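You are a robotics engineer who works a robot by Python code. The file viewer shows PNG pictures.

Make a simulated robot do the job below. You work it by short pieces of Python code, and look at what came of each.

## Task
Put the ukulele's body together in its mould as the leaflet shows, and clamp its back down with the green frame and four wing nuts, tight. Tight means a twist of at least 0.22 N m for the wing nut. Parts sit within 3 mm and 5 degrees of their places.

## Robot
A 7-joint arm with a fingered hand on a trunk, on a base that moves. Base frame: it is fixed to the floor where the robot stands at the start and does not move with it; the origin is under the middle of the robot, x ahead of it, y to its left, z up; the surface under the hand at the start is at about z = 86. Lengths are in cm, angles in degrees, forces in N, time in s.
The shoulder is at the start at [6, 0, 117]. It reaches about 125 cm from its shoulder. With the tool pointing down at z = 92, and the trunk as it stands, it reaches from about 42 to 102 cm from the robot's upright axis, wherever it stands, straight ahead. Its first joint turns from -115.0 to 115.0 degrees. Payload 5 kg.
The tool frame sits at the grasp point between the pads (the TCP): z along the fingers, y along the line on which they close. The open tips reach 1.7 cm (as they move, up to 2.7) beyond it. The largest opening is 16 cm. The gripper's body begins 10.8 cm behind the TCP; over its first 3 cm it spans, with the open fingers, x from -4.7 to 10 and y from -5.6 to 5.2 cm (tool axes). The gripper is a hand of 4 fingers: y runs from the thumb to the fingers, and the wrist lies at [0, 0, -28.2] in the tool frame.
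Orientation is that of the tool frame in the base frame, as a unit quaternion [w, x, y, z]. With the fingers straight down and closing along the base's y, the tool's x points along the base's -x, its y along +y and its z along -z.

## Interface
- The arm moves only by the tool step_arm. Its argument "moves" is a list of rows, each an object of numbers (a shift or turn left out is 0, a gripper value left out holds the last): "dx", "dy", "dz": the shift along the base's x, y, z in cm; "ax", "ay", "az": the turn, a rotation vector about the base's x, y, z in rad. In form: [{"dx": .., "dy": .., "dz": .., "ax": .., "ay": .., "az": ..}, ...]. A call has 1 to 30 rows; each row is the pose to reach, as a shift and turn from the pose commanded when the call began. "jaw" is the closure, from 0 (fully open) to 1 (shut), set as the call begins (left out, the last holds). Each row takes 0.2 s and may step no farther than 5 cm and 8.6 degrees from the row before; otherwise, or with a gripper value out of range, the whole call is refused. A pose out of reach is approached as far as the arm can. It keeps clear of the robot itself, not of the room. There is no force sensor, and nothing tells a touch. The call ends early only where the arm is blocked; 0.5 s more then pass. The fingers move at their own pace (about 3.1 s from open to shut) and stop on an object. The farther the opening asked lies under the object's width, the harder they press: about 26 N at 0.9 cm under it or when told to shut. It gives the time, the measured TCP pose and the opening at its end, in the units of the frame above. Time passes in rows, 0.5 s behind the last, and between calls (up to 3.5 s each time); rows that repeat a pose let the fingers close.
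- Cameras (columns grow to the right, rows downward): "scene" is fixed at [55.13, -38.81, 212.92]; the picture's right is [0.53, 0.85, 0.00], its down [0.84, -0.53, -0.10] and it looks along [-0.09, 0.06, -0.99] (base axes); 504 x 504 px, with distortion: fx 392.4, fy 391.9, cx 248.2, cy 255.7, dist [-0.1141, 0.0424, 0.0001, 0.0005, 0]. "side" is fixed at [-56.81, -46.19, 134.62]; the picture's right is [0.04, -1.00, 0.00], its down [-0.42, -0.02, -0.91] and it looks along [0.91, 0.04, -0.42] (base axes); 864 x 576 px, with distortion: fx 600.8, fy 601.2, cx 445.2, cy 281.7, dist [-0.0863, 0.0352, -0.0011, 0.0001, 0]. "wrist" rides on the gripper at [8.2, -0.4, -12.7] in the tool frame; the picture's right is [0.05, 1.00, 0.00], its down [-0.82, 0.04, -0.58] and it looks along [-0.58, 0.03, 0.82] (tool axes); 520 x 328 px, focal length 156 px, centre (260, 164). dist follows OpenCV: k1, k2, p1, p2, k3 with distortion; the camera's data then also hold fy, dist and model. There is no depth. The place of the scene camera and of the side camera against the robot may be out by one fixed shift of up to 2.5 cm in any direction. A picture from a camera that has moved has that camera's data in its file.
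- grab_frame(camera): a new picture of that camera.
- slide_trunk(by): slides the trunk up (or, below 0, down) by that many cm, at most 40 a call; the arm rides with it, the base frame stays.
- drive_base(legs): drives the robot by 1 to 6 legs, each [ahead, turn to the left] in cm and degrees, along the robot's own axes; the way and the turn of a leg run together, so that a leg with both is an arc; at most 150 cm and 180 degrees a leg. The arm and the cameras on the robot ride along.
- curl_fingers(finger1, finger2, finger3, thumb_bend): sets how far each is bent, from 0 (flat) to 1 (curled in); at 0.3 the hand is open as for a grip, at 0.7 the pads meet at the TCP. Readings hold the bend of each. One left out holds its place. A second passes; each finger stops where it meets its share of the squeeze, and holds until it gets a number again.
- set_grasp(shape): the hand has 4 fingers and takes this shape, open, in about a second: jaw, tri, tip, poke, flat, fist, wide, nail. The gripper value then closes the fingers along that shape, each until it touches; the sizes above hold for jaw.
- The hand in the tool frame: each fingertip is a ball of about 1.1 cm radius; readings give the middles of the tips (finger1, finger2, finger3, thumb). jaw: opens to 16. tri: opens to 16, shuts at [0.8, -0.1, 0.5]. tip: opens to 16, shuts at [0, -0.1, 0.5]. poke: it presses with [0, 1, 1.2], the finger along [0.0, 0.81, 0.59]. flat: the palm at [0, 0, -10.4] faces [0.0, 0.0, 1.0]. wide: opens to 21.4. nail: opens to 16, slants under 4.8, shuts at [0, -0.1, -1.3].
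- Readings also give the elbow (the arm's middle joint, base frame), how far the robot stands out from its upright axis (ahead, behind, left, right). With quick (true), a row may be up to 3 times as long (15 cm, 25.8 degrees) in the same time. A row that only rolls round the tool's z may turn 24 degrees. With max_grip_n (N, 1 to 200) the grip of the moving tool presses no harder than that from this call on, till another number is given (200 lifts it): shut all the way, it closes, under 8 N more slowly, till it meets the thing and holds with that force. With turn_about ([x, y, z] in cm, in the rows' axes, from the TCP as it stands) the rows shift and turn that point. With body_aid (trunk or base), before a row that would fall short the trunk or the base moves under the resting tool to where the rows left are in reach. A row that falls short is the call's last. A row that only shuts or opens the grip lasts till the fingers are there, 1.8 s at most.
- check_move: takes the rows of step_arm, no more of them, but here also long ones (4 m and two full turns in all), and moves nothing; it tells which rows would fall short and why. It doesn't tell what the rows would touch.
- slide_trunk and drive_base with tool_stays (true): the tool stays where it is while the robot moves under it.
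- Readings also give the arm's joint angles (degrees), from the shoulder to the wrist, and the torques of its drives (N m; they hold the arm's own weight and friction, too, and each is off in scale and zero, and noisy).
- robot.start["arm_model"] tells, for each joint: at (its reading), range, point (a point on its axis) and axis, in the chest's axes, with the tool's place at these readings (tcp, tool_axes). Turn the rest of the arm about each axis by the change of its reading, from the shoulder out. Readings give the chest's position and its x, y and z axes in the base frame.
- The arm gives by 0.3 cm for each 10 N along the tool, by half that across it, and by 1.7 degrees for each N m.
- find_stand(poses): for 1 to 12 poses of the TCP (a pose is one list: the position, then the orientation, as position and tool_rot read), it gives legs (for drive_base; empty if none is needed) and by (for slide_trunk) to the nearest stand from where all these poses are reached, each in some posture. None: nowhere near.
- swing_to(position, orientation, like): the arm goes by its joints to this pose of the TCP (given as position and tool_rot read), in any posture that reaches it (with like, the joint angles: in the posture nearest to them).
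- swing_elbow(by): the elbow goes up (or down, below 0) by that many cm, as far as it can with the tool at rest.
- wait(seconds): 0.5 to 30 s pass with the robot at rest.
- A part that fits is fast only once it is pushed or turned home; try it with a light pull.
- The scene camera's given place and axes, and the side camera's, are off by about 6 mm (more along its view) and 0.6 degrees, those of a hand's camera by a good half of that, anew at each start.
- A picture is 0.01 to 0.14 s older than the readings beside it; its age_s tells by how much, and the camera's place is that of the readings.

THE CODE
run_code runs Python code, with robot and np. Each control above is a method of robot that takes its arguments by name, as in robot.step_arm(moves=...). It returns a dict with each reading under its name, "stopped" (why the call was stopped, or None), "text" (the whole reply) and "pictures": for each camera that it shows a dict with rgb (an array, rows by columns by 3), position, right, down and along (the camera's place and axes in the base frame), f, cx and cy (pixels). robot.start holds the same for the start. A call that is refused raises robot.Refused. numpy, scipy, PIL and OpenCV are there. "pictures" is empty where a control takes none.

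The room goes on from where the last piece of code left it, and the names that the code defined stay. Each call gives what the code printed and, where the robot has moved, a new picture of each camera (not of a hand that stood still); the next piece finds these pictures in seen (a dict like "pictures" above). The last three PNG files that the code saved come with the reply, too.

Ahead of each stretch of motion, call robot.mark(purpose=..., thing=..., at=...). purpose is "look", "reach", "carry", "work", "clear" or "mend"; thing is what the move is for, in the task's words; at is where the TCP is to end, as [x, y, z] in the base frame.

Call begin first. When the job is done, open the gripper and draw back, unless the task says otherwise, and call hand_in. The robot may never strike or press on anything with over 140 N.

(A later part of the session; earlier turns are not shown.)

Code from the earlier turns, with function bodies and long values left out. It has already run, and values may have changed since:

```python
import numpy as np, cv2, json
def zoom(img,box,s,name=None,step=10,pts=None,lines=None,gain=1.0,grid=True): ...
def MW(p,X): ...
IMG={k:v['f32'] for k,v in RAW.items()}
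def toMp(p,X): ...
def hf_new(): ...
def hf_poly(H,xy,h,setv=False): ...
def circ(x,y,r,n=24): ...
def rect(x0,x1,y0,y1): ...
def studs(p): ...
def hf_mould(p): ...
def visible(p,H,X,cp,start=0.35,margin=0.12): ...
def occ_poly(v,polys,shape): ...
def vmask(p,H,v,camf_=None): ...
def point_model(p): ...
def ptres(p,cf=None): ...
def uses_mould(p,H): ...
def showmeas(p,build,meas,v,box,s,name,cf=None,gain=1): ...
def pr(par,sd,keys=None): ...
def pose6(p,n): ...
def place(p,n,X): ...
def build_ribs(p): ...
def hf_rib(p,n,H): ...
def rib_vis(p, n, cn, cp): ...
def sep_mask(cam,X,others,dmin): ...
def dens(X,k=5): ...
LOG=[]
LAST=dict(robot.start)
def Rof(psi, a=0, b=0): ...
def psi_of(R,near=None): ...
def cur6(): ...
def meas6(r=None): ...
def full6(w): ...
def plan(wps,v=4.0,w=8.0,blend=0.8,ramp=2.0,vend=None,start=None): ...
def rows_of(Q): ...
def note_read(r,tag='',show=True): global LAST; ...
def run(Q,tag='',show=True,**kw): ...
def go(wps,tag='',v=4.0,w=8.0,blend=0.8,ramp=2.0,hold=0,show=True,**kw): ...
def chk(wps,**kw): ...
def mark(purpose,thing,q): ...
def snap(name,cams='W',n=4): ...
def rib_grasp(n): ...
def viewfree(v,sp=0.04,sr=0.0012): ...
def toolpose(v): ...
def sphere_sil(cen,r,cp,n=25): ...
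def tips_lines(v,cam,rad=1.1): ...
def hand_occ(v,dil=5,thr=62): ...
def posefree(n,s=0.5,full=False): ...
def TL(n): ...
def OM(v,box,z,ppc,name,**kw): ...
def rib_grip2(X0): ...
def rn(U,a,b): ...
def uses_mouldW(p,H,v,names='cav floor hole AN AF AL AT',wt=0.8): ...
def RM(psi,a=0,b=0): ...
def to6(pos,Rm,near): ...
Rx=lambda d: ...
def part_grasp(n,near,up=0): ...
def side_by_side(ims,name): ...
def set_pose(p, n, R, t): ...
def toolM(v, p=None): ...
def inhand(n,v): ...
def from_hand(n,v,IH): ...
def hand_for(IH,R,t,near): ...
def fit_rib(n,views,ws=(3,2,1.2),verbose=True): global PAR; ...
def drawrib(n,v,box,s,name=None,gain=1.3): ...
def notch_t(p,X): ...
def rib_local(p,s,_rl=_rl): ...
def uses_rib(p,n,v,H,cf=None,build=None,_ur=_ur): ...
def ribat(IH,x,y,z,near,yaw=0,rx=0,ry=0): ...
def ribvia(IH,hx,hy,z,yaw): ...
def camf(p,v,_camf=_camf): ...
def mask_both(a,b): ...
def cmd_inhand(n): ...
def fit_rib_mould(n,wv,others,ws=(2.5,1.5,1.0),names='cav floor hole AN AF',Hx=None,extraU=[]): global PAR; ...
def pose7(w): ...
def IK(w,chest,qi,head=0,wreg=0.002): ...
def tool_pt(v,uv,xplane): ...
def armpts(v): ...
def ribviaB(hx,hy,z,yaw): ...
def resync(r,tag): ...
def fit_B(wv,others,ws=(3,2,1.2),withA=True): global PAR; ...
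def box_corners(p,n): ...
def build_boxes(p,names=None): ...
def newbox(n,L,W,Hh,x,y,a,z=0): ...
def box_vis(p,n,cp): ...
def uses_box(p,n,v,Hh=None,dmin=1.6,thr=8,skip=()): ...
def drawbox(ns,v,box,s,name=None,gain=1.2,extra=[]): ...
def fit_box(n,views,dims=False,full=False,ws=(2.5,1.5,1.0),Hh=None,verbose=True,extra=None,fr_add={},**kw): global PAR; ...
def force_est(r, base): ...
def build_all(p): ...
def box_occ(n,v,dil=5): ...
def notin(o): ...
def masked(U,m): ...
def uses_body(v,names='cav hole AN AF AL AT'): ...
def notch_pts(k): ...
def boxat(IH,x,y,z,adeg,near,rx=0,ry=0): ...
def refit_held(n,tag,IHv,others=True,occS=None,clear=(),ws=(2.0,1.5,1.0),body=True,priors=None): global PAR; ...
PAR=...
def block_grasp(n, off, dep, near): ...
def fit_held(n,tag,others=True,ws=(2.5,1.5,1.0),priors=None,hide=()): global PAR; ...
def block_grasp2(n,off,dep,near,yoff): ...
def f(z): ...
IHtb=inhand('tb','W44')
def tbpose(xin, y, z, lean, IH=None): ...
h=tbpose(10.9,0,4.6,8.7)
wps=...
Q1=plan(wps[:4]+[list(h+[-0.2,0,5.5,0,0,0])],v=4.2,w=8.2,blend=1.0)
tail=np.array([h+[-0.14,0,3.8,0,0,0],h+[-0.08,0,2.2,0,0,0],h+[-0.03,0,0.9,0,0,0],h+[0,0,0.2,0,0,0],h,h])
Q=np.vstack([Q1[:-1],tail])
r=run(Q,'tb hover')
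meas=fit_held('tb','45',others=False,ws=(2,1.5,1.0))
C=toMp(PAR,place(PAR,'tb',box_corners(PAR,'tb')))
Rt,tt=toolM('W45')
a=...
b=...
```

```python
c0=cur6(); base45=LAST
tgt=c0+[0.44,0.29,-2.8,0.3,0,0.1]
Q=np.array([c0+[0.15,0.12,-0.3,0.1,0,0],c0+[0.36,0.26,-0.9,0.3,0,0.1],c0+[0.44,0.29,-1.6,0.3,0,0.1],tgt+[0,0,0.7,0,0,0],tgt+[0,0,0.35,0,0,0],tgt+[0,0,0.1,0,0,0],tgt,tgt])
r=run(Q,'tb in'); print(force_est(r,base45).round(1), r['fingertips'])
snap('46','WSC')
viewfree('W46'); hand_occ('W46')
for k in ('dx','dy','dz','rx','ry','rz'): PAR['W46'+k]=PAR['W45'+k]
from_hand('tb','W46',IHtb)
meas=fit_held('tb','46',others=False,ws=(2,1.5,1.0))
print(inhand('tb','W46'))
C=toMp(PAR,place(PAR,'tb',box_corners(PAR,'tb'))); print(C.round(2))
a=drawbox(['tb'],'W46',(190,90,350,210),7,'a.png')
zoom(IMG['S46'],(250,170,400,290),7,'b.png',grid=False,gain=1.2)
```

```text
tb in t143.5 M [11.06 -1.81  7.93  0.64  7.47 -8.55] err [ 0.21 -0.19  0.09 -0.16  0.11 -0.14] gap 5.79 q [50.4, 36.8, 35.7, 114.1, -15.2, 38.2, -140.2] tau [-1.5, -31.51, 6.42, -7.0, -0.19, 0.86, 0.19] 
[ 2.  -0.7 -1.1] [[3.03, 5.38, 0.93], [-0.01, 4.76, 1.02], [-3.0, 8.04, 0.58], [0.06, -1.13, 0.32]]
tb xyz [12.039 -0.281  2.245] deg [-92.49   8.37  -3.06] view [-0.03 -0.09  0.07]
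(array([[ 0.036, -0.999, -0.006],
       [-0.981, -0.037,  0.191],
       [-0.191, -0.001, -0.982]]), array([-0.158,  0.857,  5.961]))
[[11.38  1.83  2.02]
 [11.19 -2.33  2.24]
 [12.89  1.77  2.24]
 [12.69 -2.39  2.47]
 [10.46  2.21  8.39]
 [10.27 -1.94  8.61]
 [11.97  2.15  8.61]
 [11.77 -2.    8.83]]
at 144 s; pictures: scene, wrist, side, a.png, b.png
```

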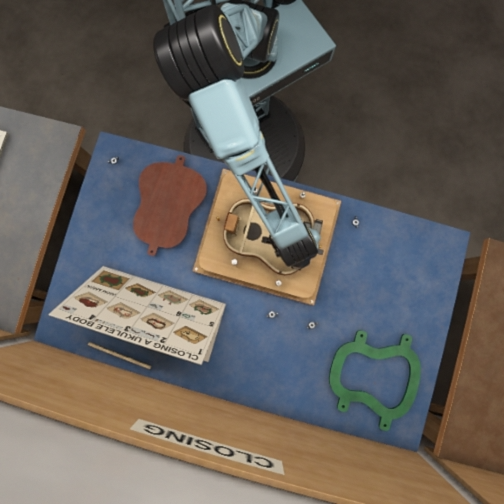

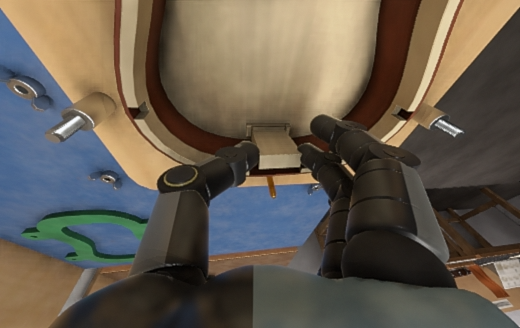

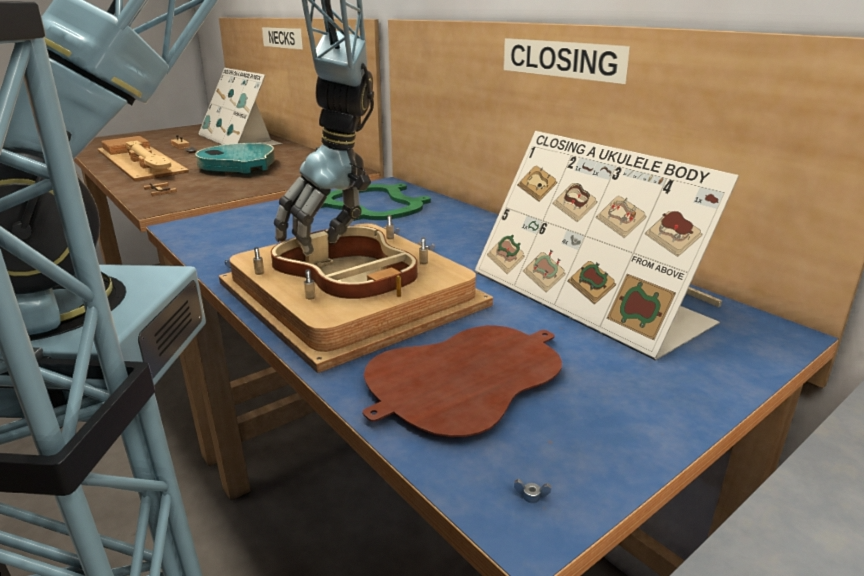

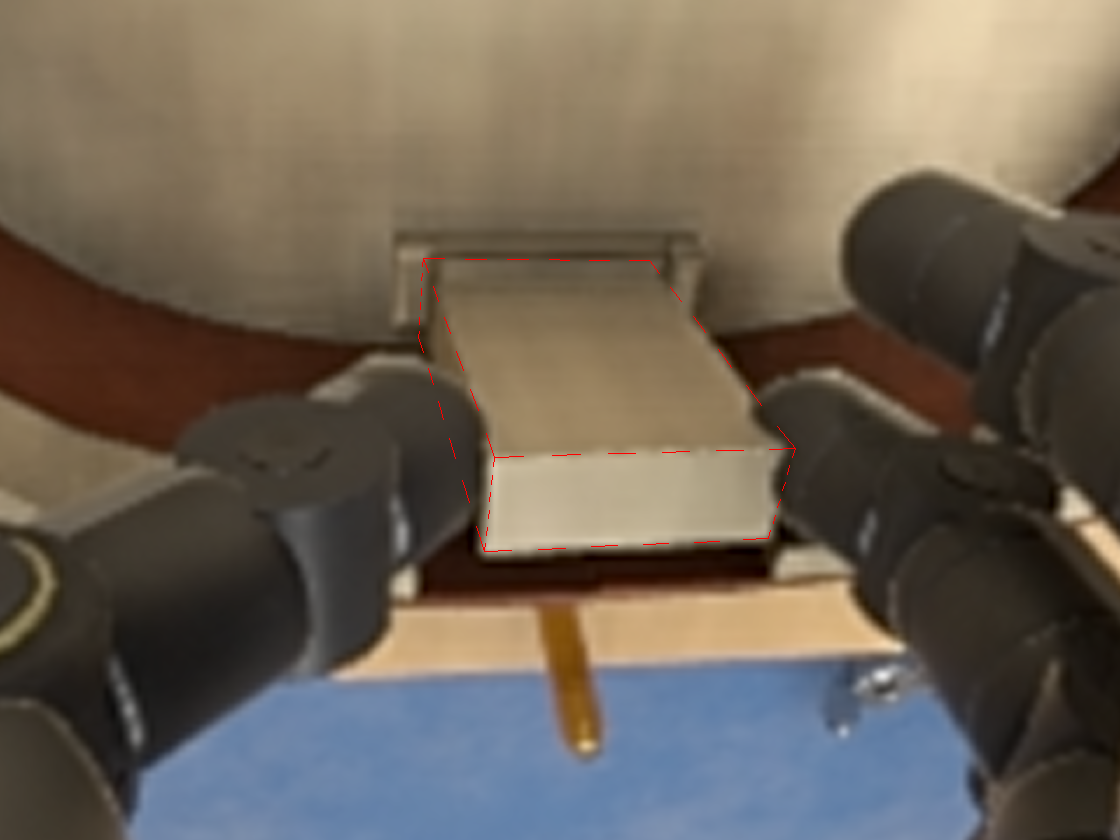

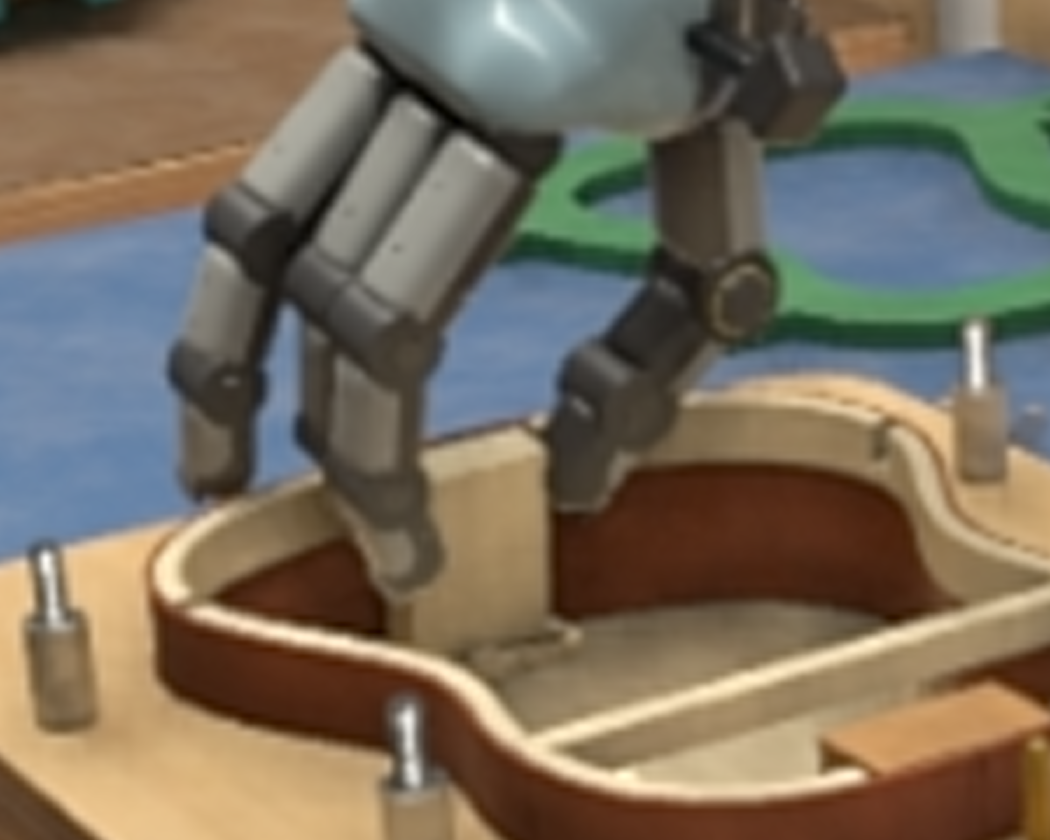

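```python
from_hand('tb','W46',IHtb)
a=drawbox(['tb'],'W45',(235,110,315,180),9)
b=drawbox(['tb'],'W46',(235,110,315,180),9)
side_by_side([a,b],'a.png')
a=zoom(IMG['W45'],(235,110,315,180),9,gain=1.2,step=5)
b=zoom(IMG['W46'],(235,110,315,180),9,gain=1.2,step=5)
side_by_side([a,b],'b.png')
C=toMp(PAR,place(PAR,'tb',box_corners(PAR,'tb'))); print(C.round(2))
drawbox(['tb'],'S46',(290,215,350,275),15,'c.png')
```

```text
[[11.51  2.1   1.94]
 [11.51 -2.06  1.92]
 [13.01  2.1   2.17]
 [13.01 -2.06  2.15]
 [10.53  2.07  8.3 ]
 [10.53 -2.09  8.28]
 [12.04  2.07  8.53]
 [12.03 -2.1   8.51]]
at 144 s; pictures: a.png, b.png, c.png
```

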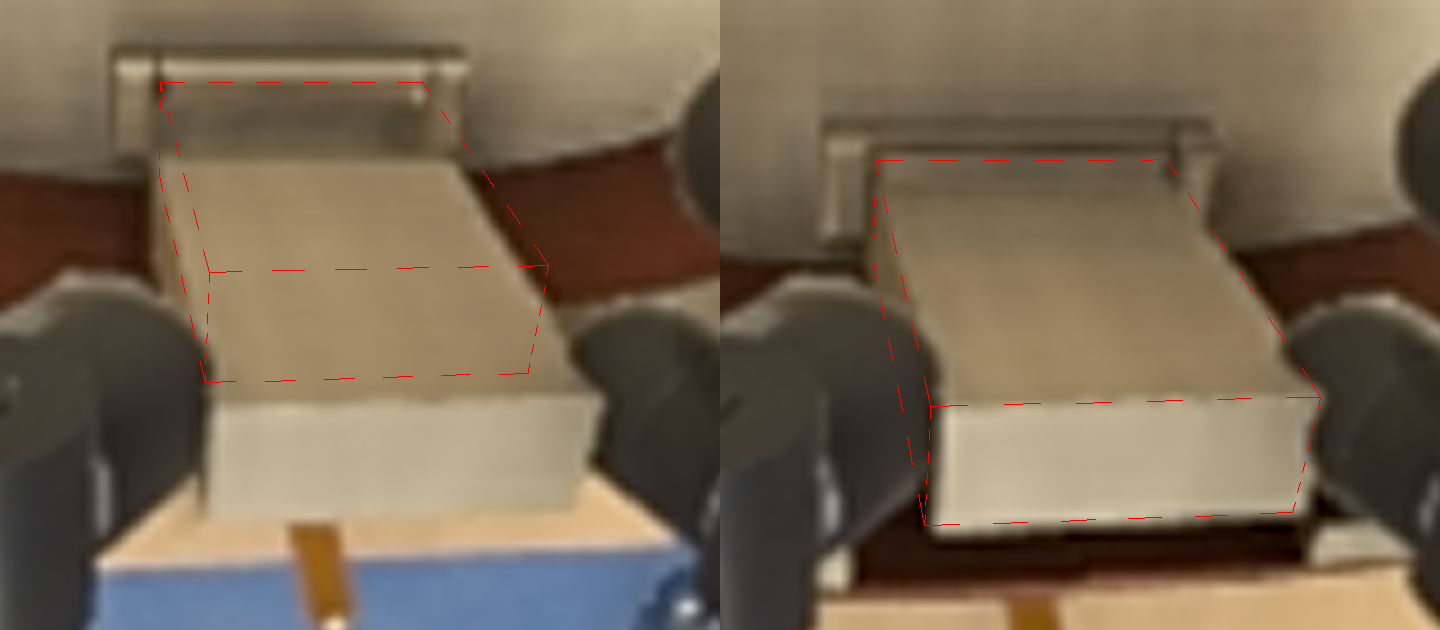

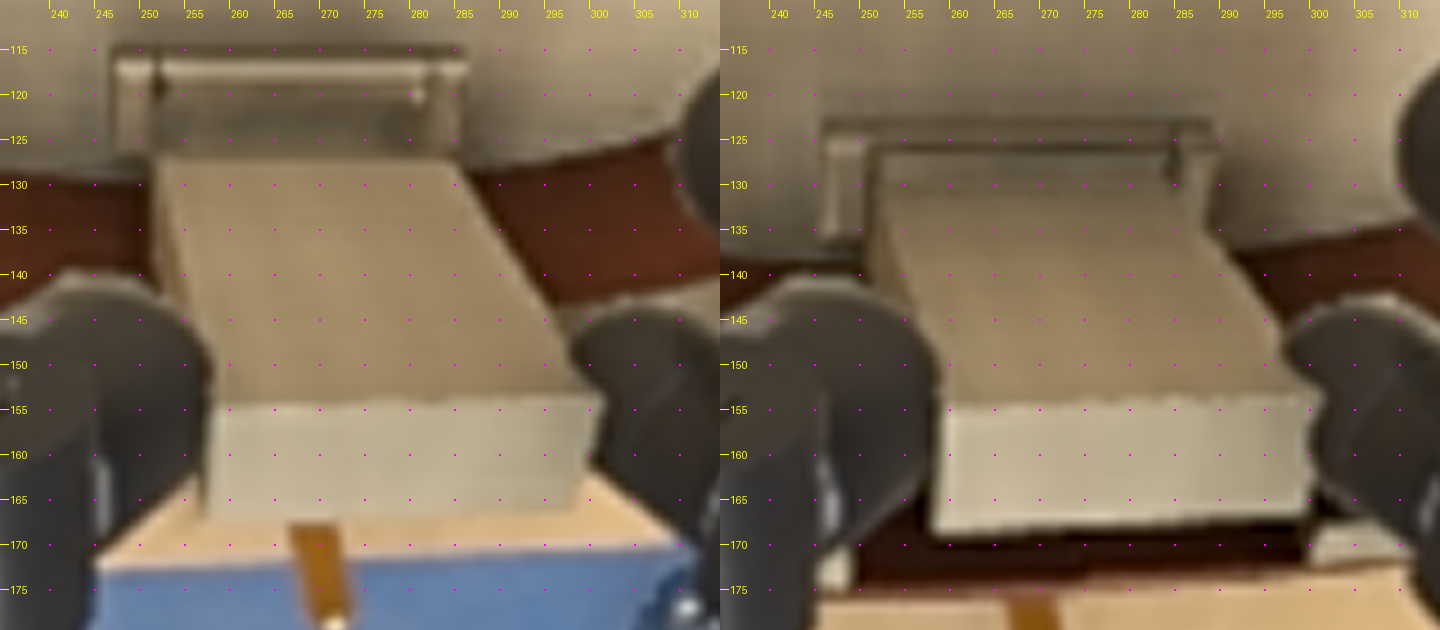

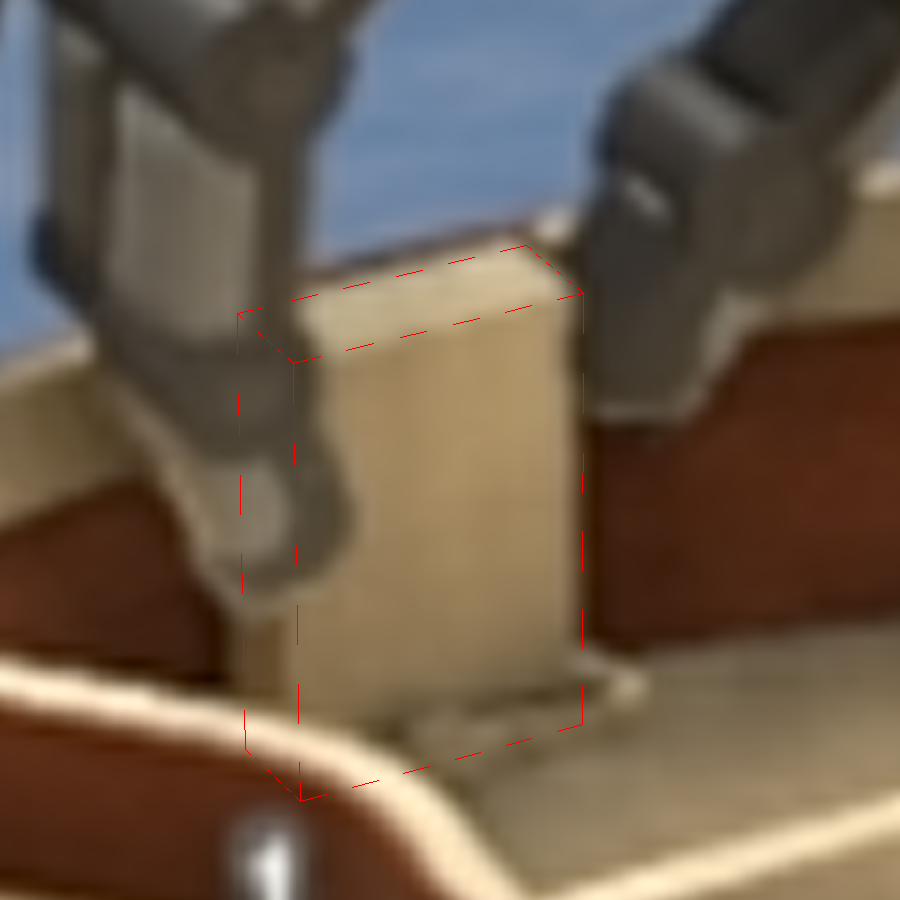

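```python
print(LAST['bend'])
mark('clear','tail block',cur6()+[0,0,6,0,0,0])
base46=LAST
r=robot.curl_fingers(finger2=0.47,thumb_bend=0.68); note_read(r,'tb release'); print(r['bend'],r['fingertips'],force_est(r,base46).round(1))
snap('47','WS')
a=zoom(IMG['W47'],(225,105,325,190),8,gain=1.2,step=5,grid=False)
b=zoom(IMG['S47'],(285,210,355,280),9.7,gain=1.2,grid=False)
side_by_side([a,b],'a.png')
```

```text
[0.48, 0.51, 0.35, 0.69]
tb release t144.8 M [11.05 -1.79  7.95  0.75  7.63 -8.47] err [ 0.2  -0.17  0.11 -0.05  0.26 -0.07] gap 6.25 q [50.4, 36.8, 35.7, 114.1, -15.2, 38.3, -140.2] tau [-0.3, -31.87, 6.73, -8.22, -0.29, 0.44, 0.21] 
[0.48, 0.46, 0.35, 0.68] [[3.03, 5.38, 0.93], [0.05, 5.7, 0.62], [-3.0, 8.04, 0.58], [-0.02, -1.72, 0.43]] [-1.3  1.3 -0.7]
at 145 s; pictures: scene, wrist, side, a.png
```

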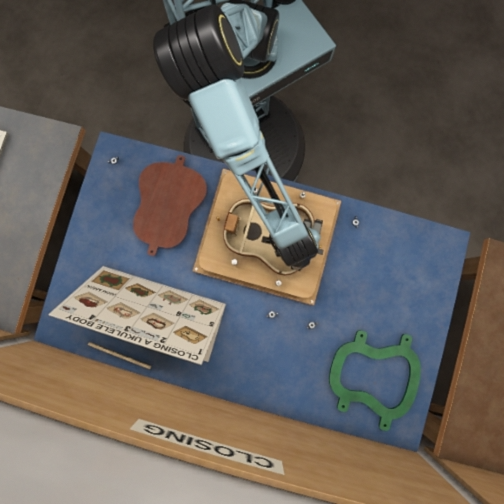

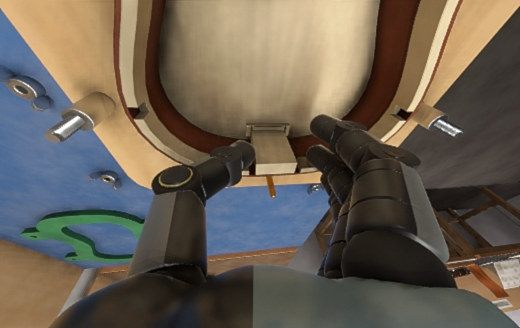

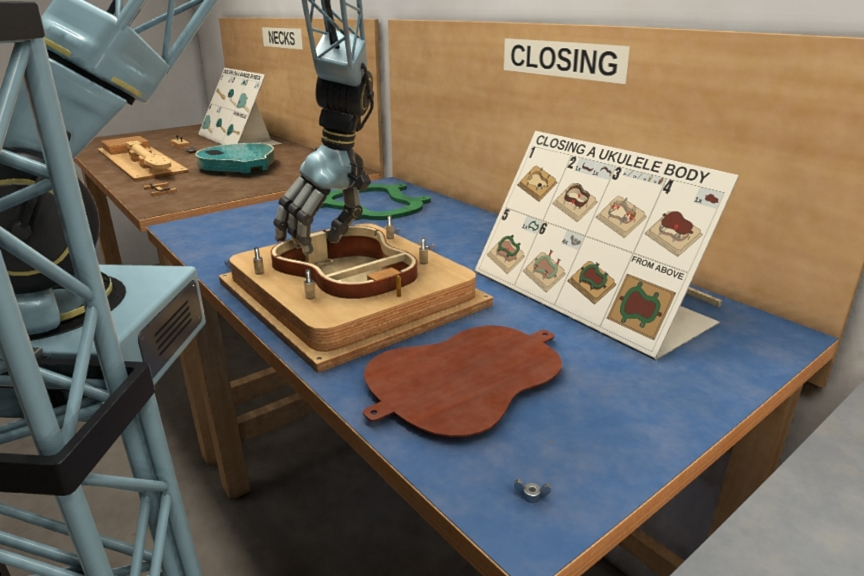

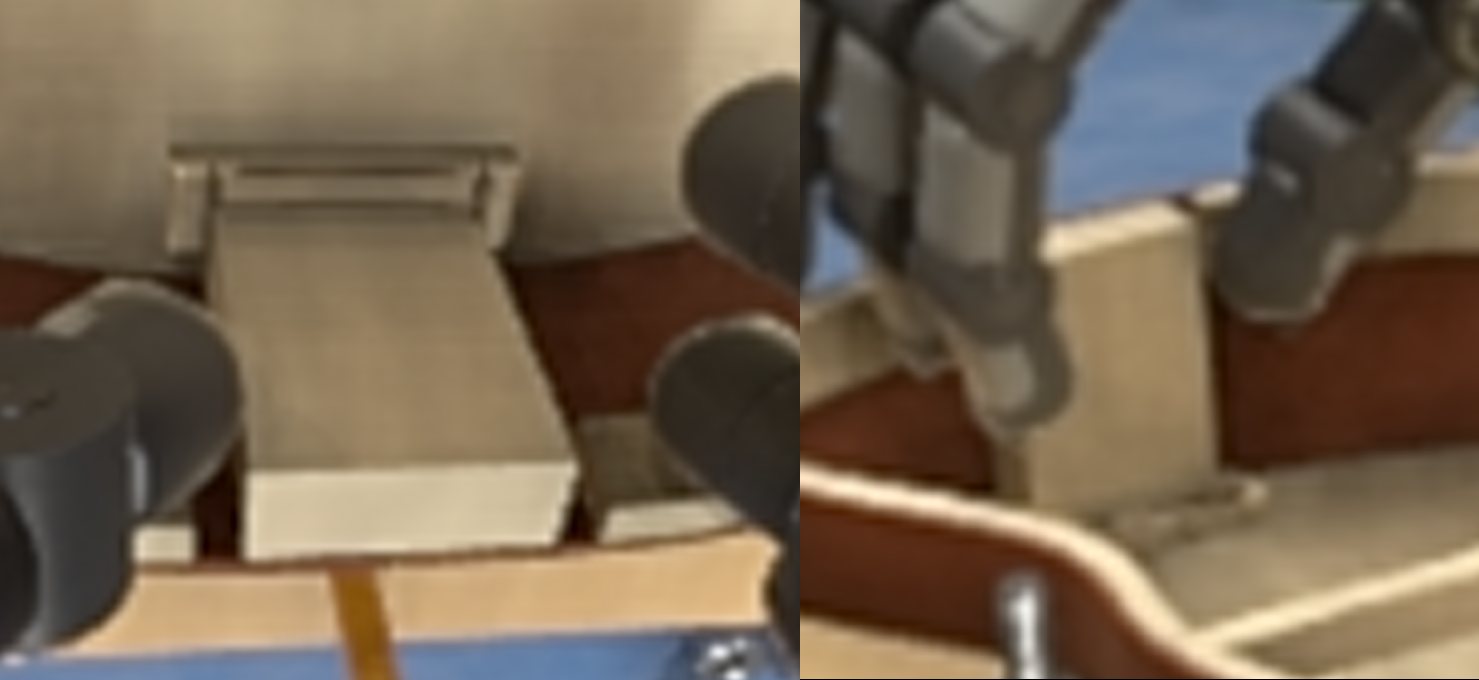

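```python
viewfree('W47'); hand_occ('W47')
for k in ('dx','dy','dz','rx','ry','rz'): PAR['W47'+k]=PAR['W46'+k]
PAR.update(tbx=12.45,tby=0,tbz=1.82,tba=-np.pi/2,tbrx=0,tbry=0)
meas=fit_held('tb','47',others=False,ws=(1.5,1.2,1.0))
C=toMp(PAR,place(PAR,'tb',box_corners(PAR,'tb'))); print(C.round(2))
print(notch_pts(0), notch_pts(1))
a=drawbox(['tb'],'W47',(225,105,325,190),8)
print({k:round(PAR[k],3) for k in PAR if k[0] in 'AB' and len(k)<4})
side_by_side([a],'a.png')
n1,n2=notch_pts(0)
L=lambda n:[([(n[0]-0.42,n[1]-1.5),(n[0]-0.42,n[1]+1.5)],(255,0,0)),([(n[0]+0.42,n[1]-1.5),(n[0]+0.42,n[1]+1.5)],(255,0,0)),([(n[0]-1,n[1]),(n[0]+1,n[1])],(0,255,0))]
ims=[]
for v in ('W45','W47'):
    for n in (n1,n2):
        ims.append(OM(v,(n[0]-2,n[0]+2,n[1]-2.5,n[1]+2.5),8.245,90,None,step=1,lines=L(n),gain=1.2))
side_by_side(ims,'b.png')
```

```text
tb xyz [12.635 -0.003  1.832] deg [-89.18   1.53   0.73] view [-0.05 -0.08  0.08]
[[11.84  2.07  1.84]
 [11.9  -2.1   1.79]
 [13.37  2.09  1.88]
 [13.43 -2.07  1.83]
 [11.67  1.98  8.28]
 [11.73 -2.18  8.22]
 [13.19  2.    8.32]
 [13.25 -2.16  8.26]]
[array([ 6.641, 10.825,  8.245]), array([  6.57 , -10.934,   8.245])] [array([-6.571,  8.465,  8.245]), array([-6.625, -8.48 ,  8.245])]
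{'Ax': np.float64(-0.021), 'Ay': np.float64(-0.065), 'Aa': np.float64(0.0), 'Bx': np.float64(-0.027), 'By': np.float64(0.003), 'Ba': np.float64(-0.007), 'Az': np.float64(1.823), 'Arx': 0, 'Ary': 0, 'Bz': np.float64(1.823), 'Brx': 0, 'Bry': 0}
at 145 s; pictures: a.png, b.png
```

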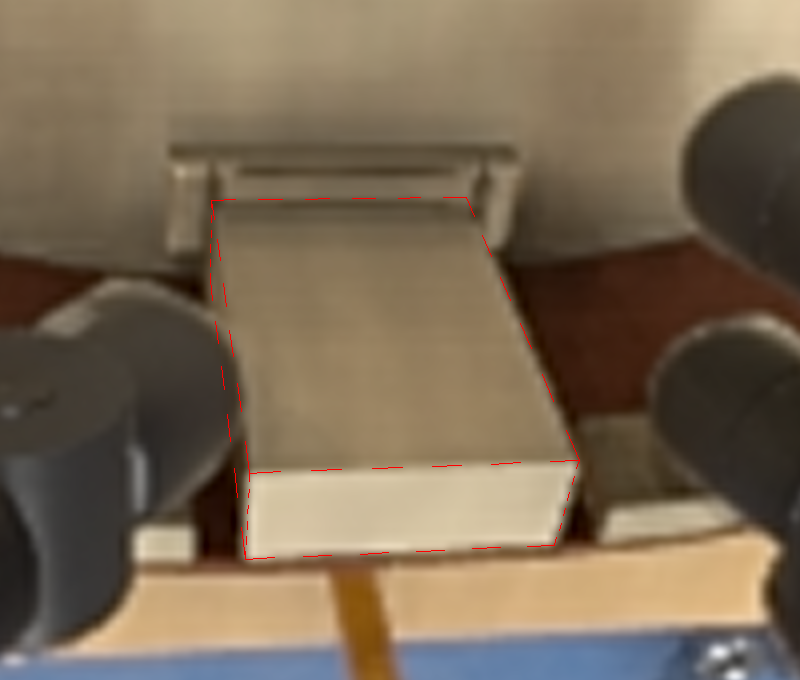

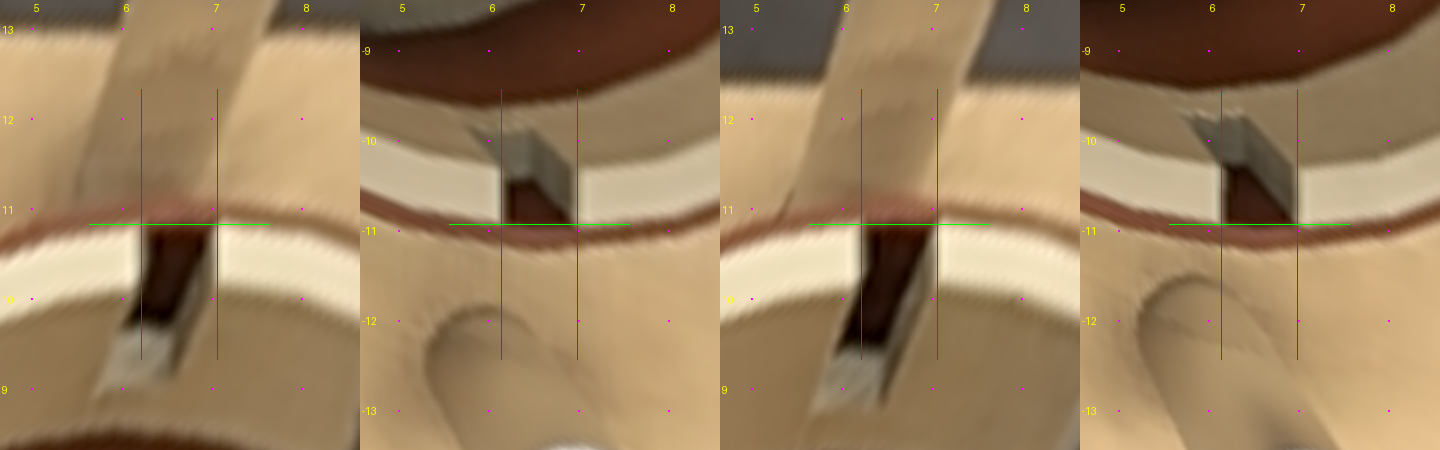

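```python
for i,l in enumerate(LOG):
    print(i,l['tag'],'t%.0f'%l['t'],l['shape'],l['finger_gap'],np.round(meas6(l)[:3],2).tolist(),l['fingertips'])
a=OM('C47' if 'C47' in IMG else 'C46',(-66,-4,-56,-20),0.6,22,'a.png',step=4,gain=1.2)
zoom(IMG['S47'],(640,270,760,370),10,'b.png',grid=False,gain=1.2)
```

```text
0.54], [-0.01, 1.24, 0.74], [-2.99, 0.6, 0.59], [0.0, -1.49, 0.39]]
7 liftA2 t21 jaw 0.25 [36.97, -10.45, 8.78] [[2.99, 0.88, 0.54], [-0.01, 1.24, 0.74], [-2.99, 0.6, 0.59], [0.0, -1.49, 0.39]]
8 wait t23 jaw 0.2 [36.97, -10.45, 8.77] [[3.0, 0.67, 0.49], [-0.01, 1.24, 0.74], [-2.99, 0.6, 0.59], [0.0, -1.49, 0.39]]
9 carryA2 t29 jaw 0.1 [-1.53, -7.55, 13.5] [[3.0, 0.67, 0.49], [-0.01, 1.24, 0.74], [-2.99, 0.6, 0.59], [0.0, -1.49, 0.39]]
10 lowerA t30 jaw 0.1 [-1.54, -7.31, 10.78] [[3.0, 0.67, 0.49], [-0.01, 1.24, 0.74], [-2.99, 0.6, 0.59], [0.0, -1.49, 0.39]]
11 seatA t32 jaw 0.11 [-1.73, -7.72, 7.8] [[3.0, 0.67, 0.49], [-0.01, 1.24, 0.74], [-2.96, 0.66, 0.74], [-0.05, -1.43, 0.41]]
12 openA t34 jaw 3.5 [-1.75, -7.64, 7.92] [[3.03, 2.4, 0.56], [-0.04, 2.63, 0.62], [-3.02, 2.53, 0.6], [0.0, -3.0, 0.28]]
13 hoverB t37 jaw 3.87 [14.2, -39.06, 9.84] [[2.96, 2.86, 0.65], [0.0, 2.92, 0.62], [-2.93, 3.0, 0.6], [0.0, -3.19, 0.4]]
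14 downB t38 jaw 3.87 [14.18, -39.1, 5.81] [[2.96, 2.86, 0.65], [0.0, 2.92, 0.62], [-2.93, 3.0, 0.6], [0.0, -3.19, 0.4]]
15 closeB t41 jaw 0.15 [14.24, -39.19, 5.96] [[2.95, 0.65, 0.62], [0.01, 1.27, 0.57], [-2.99, 0.8, 0.51], [0.06, -1.38, 0.42]]
16 liftB t42 jaw 0.15 [14.18, -39.16, 8.41] [[2.95, 0.65, 0.62], [0.01, 1.27, 0.57], [-2.99, 0.8, 0.51], [-0.05, -1.46, 0.37]]
17 carryB t48 jaw 0.15 [5.75, 1.66, 18.16] [[2.95, 0.65, 0.62], [0.01, 1.27, 0.57], [-2.99, 0.8, 0.51], [-0.05, -1.46, 0.37]]
18 back10 t49 jaw 0.15 [-1.8, 8.43, 18.06] [[2.95, 0.65, 0.62], [0.01, 1.27, 0.57], [-2.99, 0.8, 0.51], [-0.05, -1.46, 0.37]]
19 lowerB t51 jaw 0.24 [-1.57, 8.27, 12.2] [[3.02, 0.49, 0.62], [-0.02, 1.1, 0.63], [-2.99, 0.8, 0.51], [-0.05, -1.46, 0.37]]
20 alignB t52 jaw 0.24 [-1.55, 7.75, 11.83] [[3.02, 0.49, 0.62], [-0.02, 1.1, 0.63], [-2.99, 0.8, 0.51], [-0.05, -1.46, 0.37]]
21 enterB t54 jaw 0.18 [-1.57, 7.68, 10.81] [[3.02, 0.49, 0.62], [-0.02, 1.1, 0.63], [-2.99, 0.8, 0.51], [-0.05, -1.46, 0.37]]
22 seatB t56 jaw 0.34 [-1.58, 7.86, 8.07] [[3.0, 0.38, 0.54], [-0.01, 1.08, 0.46], [-3.03, 0.76, 0.53], [-0.02, -1.57, 0.46]]
23 openB t58 jaw 3.89 [-1.55, 7.65, 13.36] [[3.03, 3.05, 0.62], [-0.05, 2.96, 0.61], [-2.98, 2.86, 0.64], [0.05, -3.18, 0.49]]
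24 toTail t60 jaw 0.0 [12.63, 4.0, 13.37] [[3.02, 0.6, 0.62], [0.03, 0.79, 0.72], [-2.93, 0.61, 0.58], [-0.06, -1.2, 0.41]]
25 pressTail t62 jaw 0.0 [12.61, 4.09, 11.28] [[3.04, 0.2, 0.39], [0.05, 0.95, 0.71], [-3.0, 0.03, 0.34], [0.0, -0.98, 0.28]]
26 overShort t65 jaw 0.0 [42.18, -16.54, 8.09] [[3.04, 0.2, 0.39], [0.05, 0.95, 0.71], [-3.0, 0.03, 0.34], [0.0, -0.98, 0.28]]
27 nail t66 nail 15.99 [42.18, -16.52, 8.1] [[2.97, 11.77, -0.88], [-0.06, 8.51, 0.86], [-2.92, 11.76, -0.78], [0.02, -8.41, 0.81]]
28 nailpre t71 nail 2.01 [42.04, -16.55, 4.19] [[2.97, 12.52, -1.46], [-0.03, 1.99, -1.12], [-3.0, 12.15, -1.26], [0.02, -2.21, -1.38]]
29 turn t74 nail 2.01 [42.07, -16.57, 4.16] [[2.97, 12.52, -1.46], [-0.03, 1.99, -1.12], [-3.0, 12.15, -1.26], [0.02, -2.21, -1.38]]
30 down1 t76 nail 2.01 [41.96, -16.58, 0.57] [[2.97, 12.52, -1.46], [-0.03, 1.99, -1.12], [-3.0, 12.15, -1.26], [0.02, -2.21, -1.38]]
31 down2 t77 nail 2.01 [42.22, -16.61, 0.17] [[2.97, 12.52, -1.46], [-0.03, 1.99, -1.12], [-3.0, 12.15, -1.26], [0.02, -2.21, -1.38]]
32 down3 t77 nail 2.01 [42.28, -16.49, -0.09] [[2.97, 12.52, -1.46], [-0.03, 1.99, -1.12], [-3.0, 12.15, -1.26], [0.02, -2.21, -1.38]]
33 down4 t78 nail 2.09 [42.07, -16.58, -0.3] [[2.97, 12.52, -1.46], [-0.03, 1.99, -1.12], [-3.0, 12.15, -1.26], [0.02, -2.21, -1.38]]
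34 shut t80 nail 0.45 [42.19, -16.26, -0.14] [[2.99, 11.58, -0.82], [-0.04, 1.13, -1.23], [-3.0, 11.6, -0.81], [0.02, -1.65, -1.41]]
35 lift t81 nail 0.44 [41.99, -16.43, 1.99] [[2.99, 9.99, 0.18], [-0.04, 1.13, -1.23], [-3.0, 10.5, 0.16], [0.02, -1.65, -1.41]]
36 carry t85 nail 0.44 [-6.58, -0.26, 8.84] [[2.99, 9.99, 0.18], [-0.04, 1.13, -1.23], [-2.97, 10.6, -0.03], [0.02, -1.65, -1.41]]
37 align t87 nail 0.44 [-6.82, 0.2, 8.34] [[2.99, 9.99, 0.18], [-0.04, 1.13, -1.23], [-2.97, 10.6, -0.03], [0.02, -1.65, -1.41]]
38 align2 t88 nail 0.45 [-6.48, 0.0, 8.24] [[2.99, 9.99, 0.18], [-0.04, 1.13, -1.23], [-2.97, 10.6, -0.03], [0.02, -1.65, -1.41]]
39 find t90 nail 0.45 [-6.53, 0.07, 7.42] [[2.99, 9.99, 0.18], [-0.04, 1.13, -1.23], [-2.97, 10.6, -0.03], [0.02, -1.65, -1.41]]
40 find2 t91 nail 0.45 [-6.55, -0.09, 7.25] [[2.99, 9.99, 0.18], [-0.04, 1.13, -1.23], [-2.97, 10.6, -0.03], [0.02, -1.65, -1.41]]
41 home t92 nail 0.47 [-6.53, 0.01, 6.82] [[2.99, 9.99, 0.18], [-0.04, 1.13, -1.23], [-2.97, 10.6, -0.03], [0.02, -1.65, -1.41]]
42 open t95 nail 2.32 [-6.54, 0.0, 6.82] [[2.99, 12.56, -1.51], [-0.04, 2.16, -1.26], [-2.95, 11.97, -1.12], [-0.05, -2.41, -1.38]]
43 up t96 nail 2.32 [-6.47, 0.15, 13.8] [[2.91, 12.39, -1.43], [-0.04, 2.16, -1.26], [-2.96, 12.48, -1.45], [-0.05, -2.41, -1.38]]
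44 curl t98 fingers 13.16 [-6.47, 0.13, 13.77] [[2.97, 11.03, -0.35], [-0.01, 2.54, -0.92], [-3.08, 11.38, -0.54], [-0.04, -3.32, -0.79]]
45 overNeck t102 fingers 12.96 [-59.84, -8.08, 10.33] [[3.02, 10.37, 0.26], [-0.03, 3.82, 0.17], [-3.05, 8.76, 0.49], [-0.02, -3.9, 0.01]]
46 near t103 fingers 13.64 [-60.2, -8.03, 8.67] [[3.02, 10.37, 0.26], [-0.01, 4.5, 0.57], [-3.0, 8.04, 0.58], [0.03, -4.58, 0.35]]
47 curl t104 fingers 13.54 [-60.21, -8.03, 8.69] [[3.02, 10.25, 0.21], [0.04, 4.6, 0.62], [-3.0, 8.04, 0.58], [0.03, -4.58, 0.35]]
48 downNeck t106 fingers 12.13 [-60.13, -7.91, 6.2] [[3.0, 8.6, 0.86], [0.04, 4.6, 0.62], [-3.0, 8.04, 0.58], [0.03, -4.58, 0.35]]
49 curl t107 fingers 11.27 [-60.12, -7.92, 6.22] [[3.02, 7.68, 1.06], [0.04, 4.6, 0.62], [-3.0, 8.04, 0.58], [-0.01, -4.65, 0.28]]
50 pinch t108 fingers 8.39 [-60.07, -8.05, 6.41] [[3.02, 6.26, 1.01], [0.04, 3.79, 1.0], [-3.0, 8.04, 0.58], [-0.01, -3.11, 0.69]]
51 wait t110 fingers 7.82 [-60.05, -8.03, 6.45] [[2.94, 5.91, 0.87], [0.01, 3.97, 0.99], [-3.0, 8.04, 0.58], [-0.01, -2.89, 0.74]]
52 lift t111 fingers 7.81 [-60.06, -8.07, 8.29] [[2.94, 5.91, 0.87], [0.01, 3.97, 0.99], [-3.0, 8.04, 0.58], [-0.01, -2.89, 0.74]]
53 carryNeck t115 fingers 7.81 [-10.92, 0.71, 15.13] [[2.94, 5.91, 0.87], [0.01, 3.97, 0.99], [-3.0, 8.04, 0.58], [-0.01, -2.89, 0.74]]
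54 lowerNeck t118 fingers 7.8 [-11.14, 0.64, 9.22] [[2.94, 5.91, 0.87], [0.01, 3.97, 0.99], [-3.0, 8.04, 0.58], [-0.01, -2.89, 0.74]]
55 alignNeck t119 fingers 7.81 [-11.28, 0.88, 9.02] [[2.94, 5.91, 0.87], [0.01, 3.97, 0.99], [-3.0, 8.04, 0.58], [-0.01, -2.89, 0.74]]
56 seatNeck t121 fingers 7.8 [-11.2, 0.8, 8.2] [[2.94, 5.91, 0.87], [0.01, 3.97, 0.99], [-3.0, 8.04, 0.58], [-0.01, -2.89, 0.74]]
57 open t122 fingers 8.63 [-11.04, 0.54, 8.25] [[2.94, 5.73, 0.84], [-0.03, 4.47, 1.0], [-3.0, 8.04, 0.58], [0.07, -4.01, 0.56]]
58 thumb t123 fingers 7.51 [-11.25, 0.89, 8.19] [[2.94, 5.73, 0.84], [-0.03, 4.47, 1.0], [-3.0, 8.04, 0.58], [-0.04, -2.69, 0.43]]
59 thumb t124 fingers 7.56 [-11.24, 0.89, 8.18] [[2.94, 5.73, 0.84], [-0.07, 4.35, 0.99], [-3.0, 8.04, 0.58], [-0.05, -2.83, 0.49]]
60 up t126 fingers 7.56 [-11.1, 0.7, 13.55] [[2.97, 5.47, 0.85], [-0.03, 4.75, 0.69], [-3.0, 8.04, 0.58], [-0.03, -3.12, 0.31]]
61 overTail t130 fingers 7.52 [-50.31, -13.11, 9.57] [[3.03, 5.38, 0.93], [-0.07, 4.63, 0.62], [-3.0, 8.04, 0.58], [-0.03, -3.12, 0.31]]
62 downTail t131 fingers 7.52 [-50.63, -12.73, 6.3] [[3.03, 5.38, 0.93], [-0.07, 4.63, 0.62], [-3.0, 8.04, 0.58], [-0.03, -3.12, 0.31]]
63 pinch t132 fingers 6.34 [-50.57, -12.74, 6.31] [[3.03, 5.38, 0.93], [0.02, 4.32, 0.92], [-3.0, 8.04, 0.58], [-0.1, -1.86, 0.6]]
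64 lift t135 fingers 5.91 [-50.51, -12.81, 8.21] [[3.03, 5.38, 0.93], [-0.01, 4.76, 1.02], [-3.0, 8.04, 0.58], [0.06, -1.27, 0.34]]
65 tb hover t142 fingers 5.89 [10.61, -2.08, 10.91] [[3.03, 5.38, 0.93], [-0.01, 4.76, 1.02], [-3.0, 8.04, 0.58], [0.06, -1.27, 0.34]]
66 tb in t144 fingers 5.79 [11.06, -1.81, 7.93] [[3.03, 5.38, 0.93], [-0.01, 4.76, 1.02], [-3.0, 8.04, 0.58], [0.06, -1.13, 0.32]]
67 tb release t145 fingers 6.25 [11.05, -1.79, 7.95] [[3.03, 5.38, 0.93], [0.05, 5.7, 0.62], [-3.0, 8.04, 0.58], [-0.02, -1.72, 0.43]]
at 145 s; pictures: a.png, b.png
```

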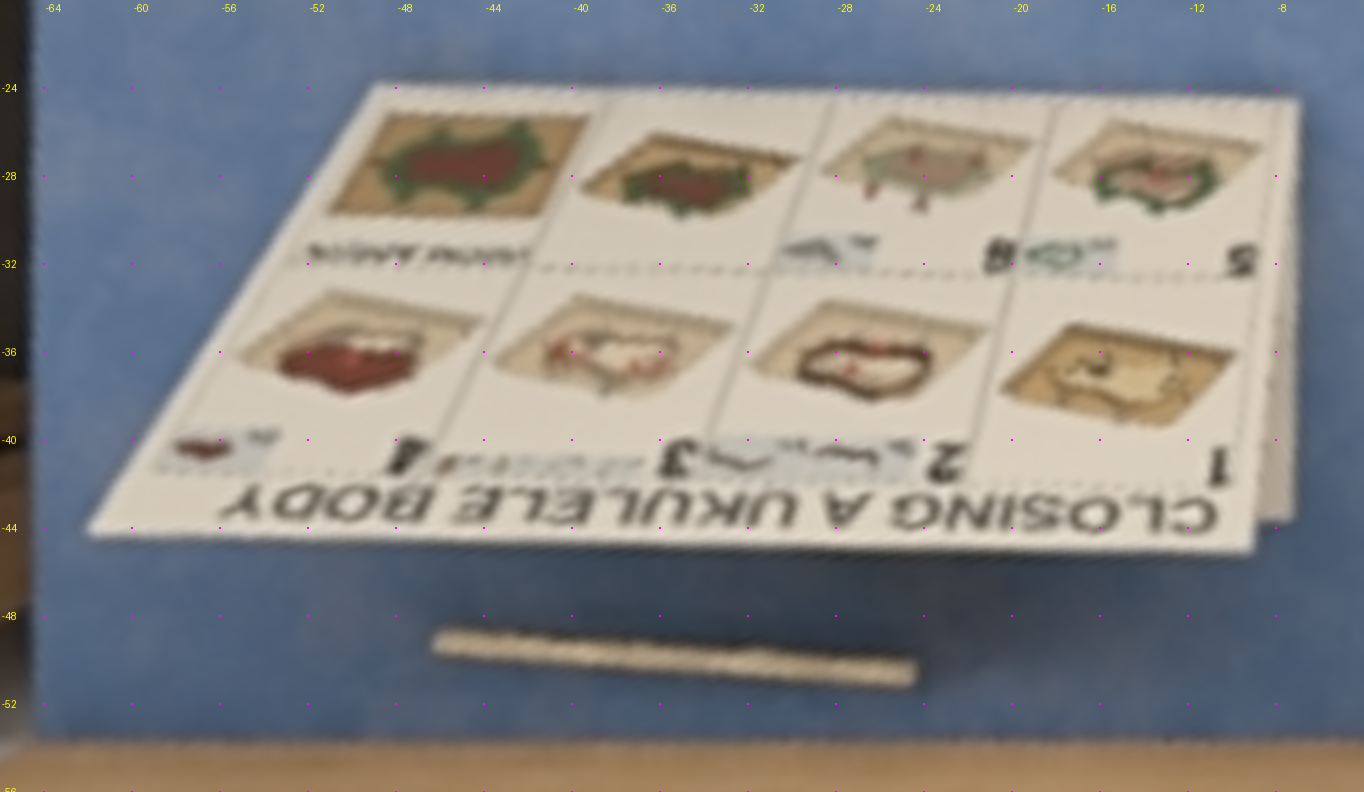

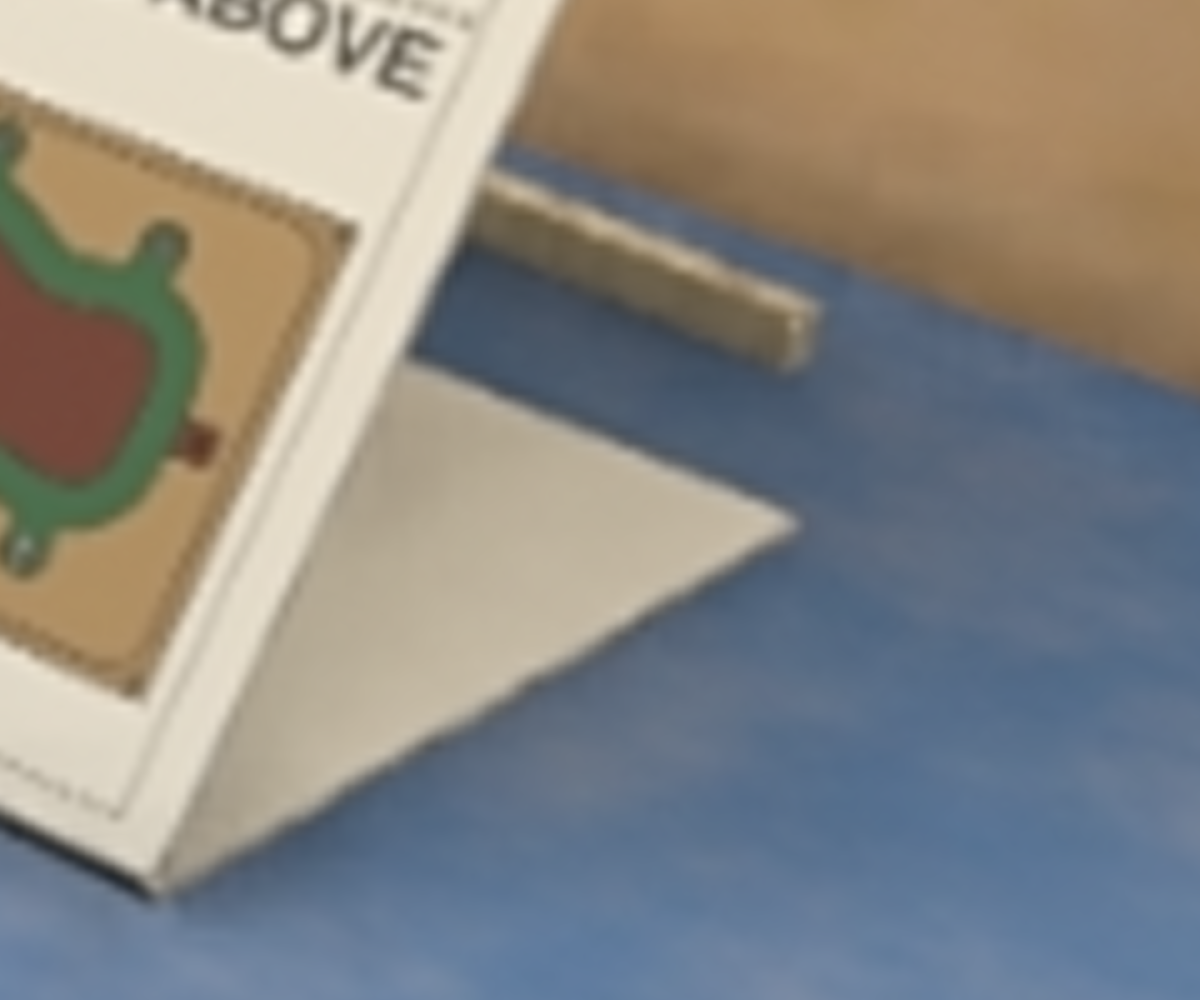

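```python
c=camf(PAR,'C46')
def bp(c,uv,z): d=c.ray(np.array(uv,float)); return c.p+d*(z-c.p[2])/d[2]
zoom(IMG['C44'] if 'C44' in IMG else seen['scene']['rgb'],(150,0,350,200),6,'a.png',gain=1.6,step=20)
zoom(IMG['S47'],(0,0,300,576),2.2,'b.png',gain=1.3,step=50)
print([k for k in IMG if k[0]=='C'])
print(robot.start['arm_model'])
```

```text
['C', 'C1', 'C3', 'C8', 'C11', 'C13', 'C14', 'C15', 'C17', 'C18', 'C19', 'C31', 'C45', 'C46']
{'at': [22.46, 14.52, 21.15, 106.99, -5.94, 59.56, -88.92], 'range': [[-112.0, 112.0], [-18.0, 155.0], [-147.0, 147.0], [2.0, 147.0], [-164.0, 164.0], [-115.0, 115.0], [-172.0, 172.0]], 'point': [[5.99, 0.0, -9.99], [5.99, 0.0, 0.01], [9.46, -1.44, 14.51], [21.75, -4.84, 47.33], [36.65, -4.99, 43.56], [63.66, -4.46, 27.69], [63.67, -4.45, 20.69]], 'axis': [[0.0001, 0.0, -1.0], [0.382, 0.9242, 0.0001], [0.2316, -0.0958, 0.9681], [0.0335, 0.9953, 0.0905], [0.8621, 0.017, -0.5064], [-0.0191, 0.9998, 0.0012], [0.0002, 0.0012, -1.0]], 'slides': [False, False, False, False, False, False, False], 'tcp': [63.67, -4.43, -0.48], 'tool_axes': [[-1.0, -0.0002, -0.0002], [-0.0002, 1.0, 0.0012], [0.0002, 0.0012, -1.0]]}
at 145 s; pictures: a.png, b.png
```

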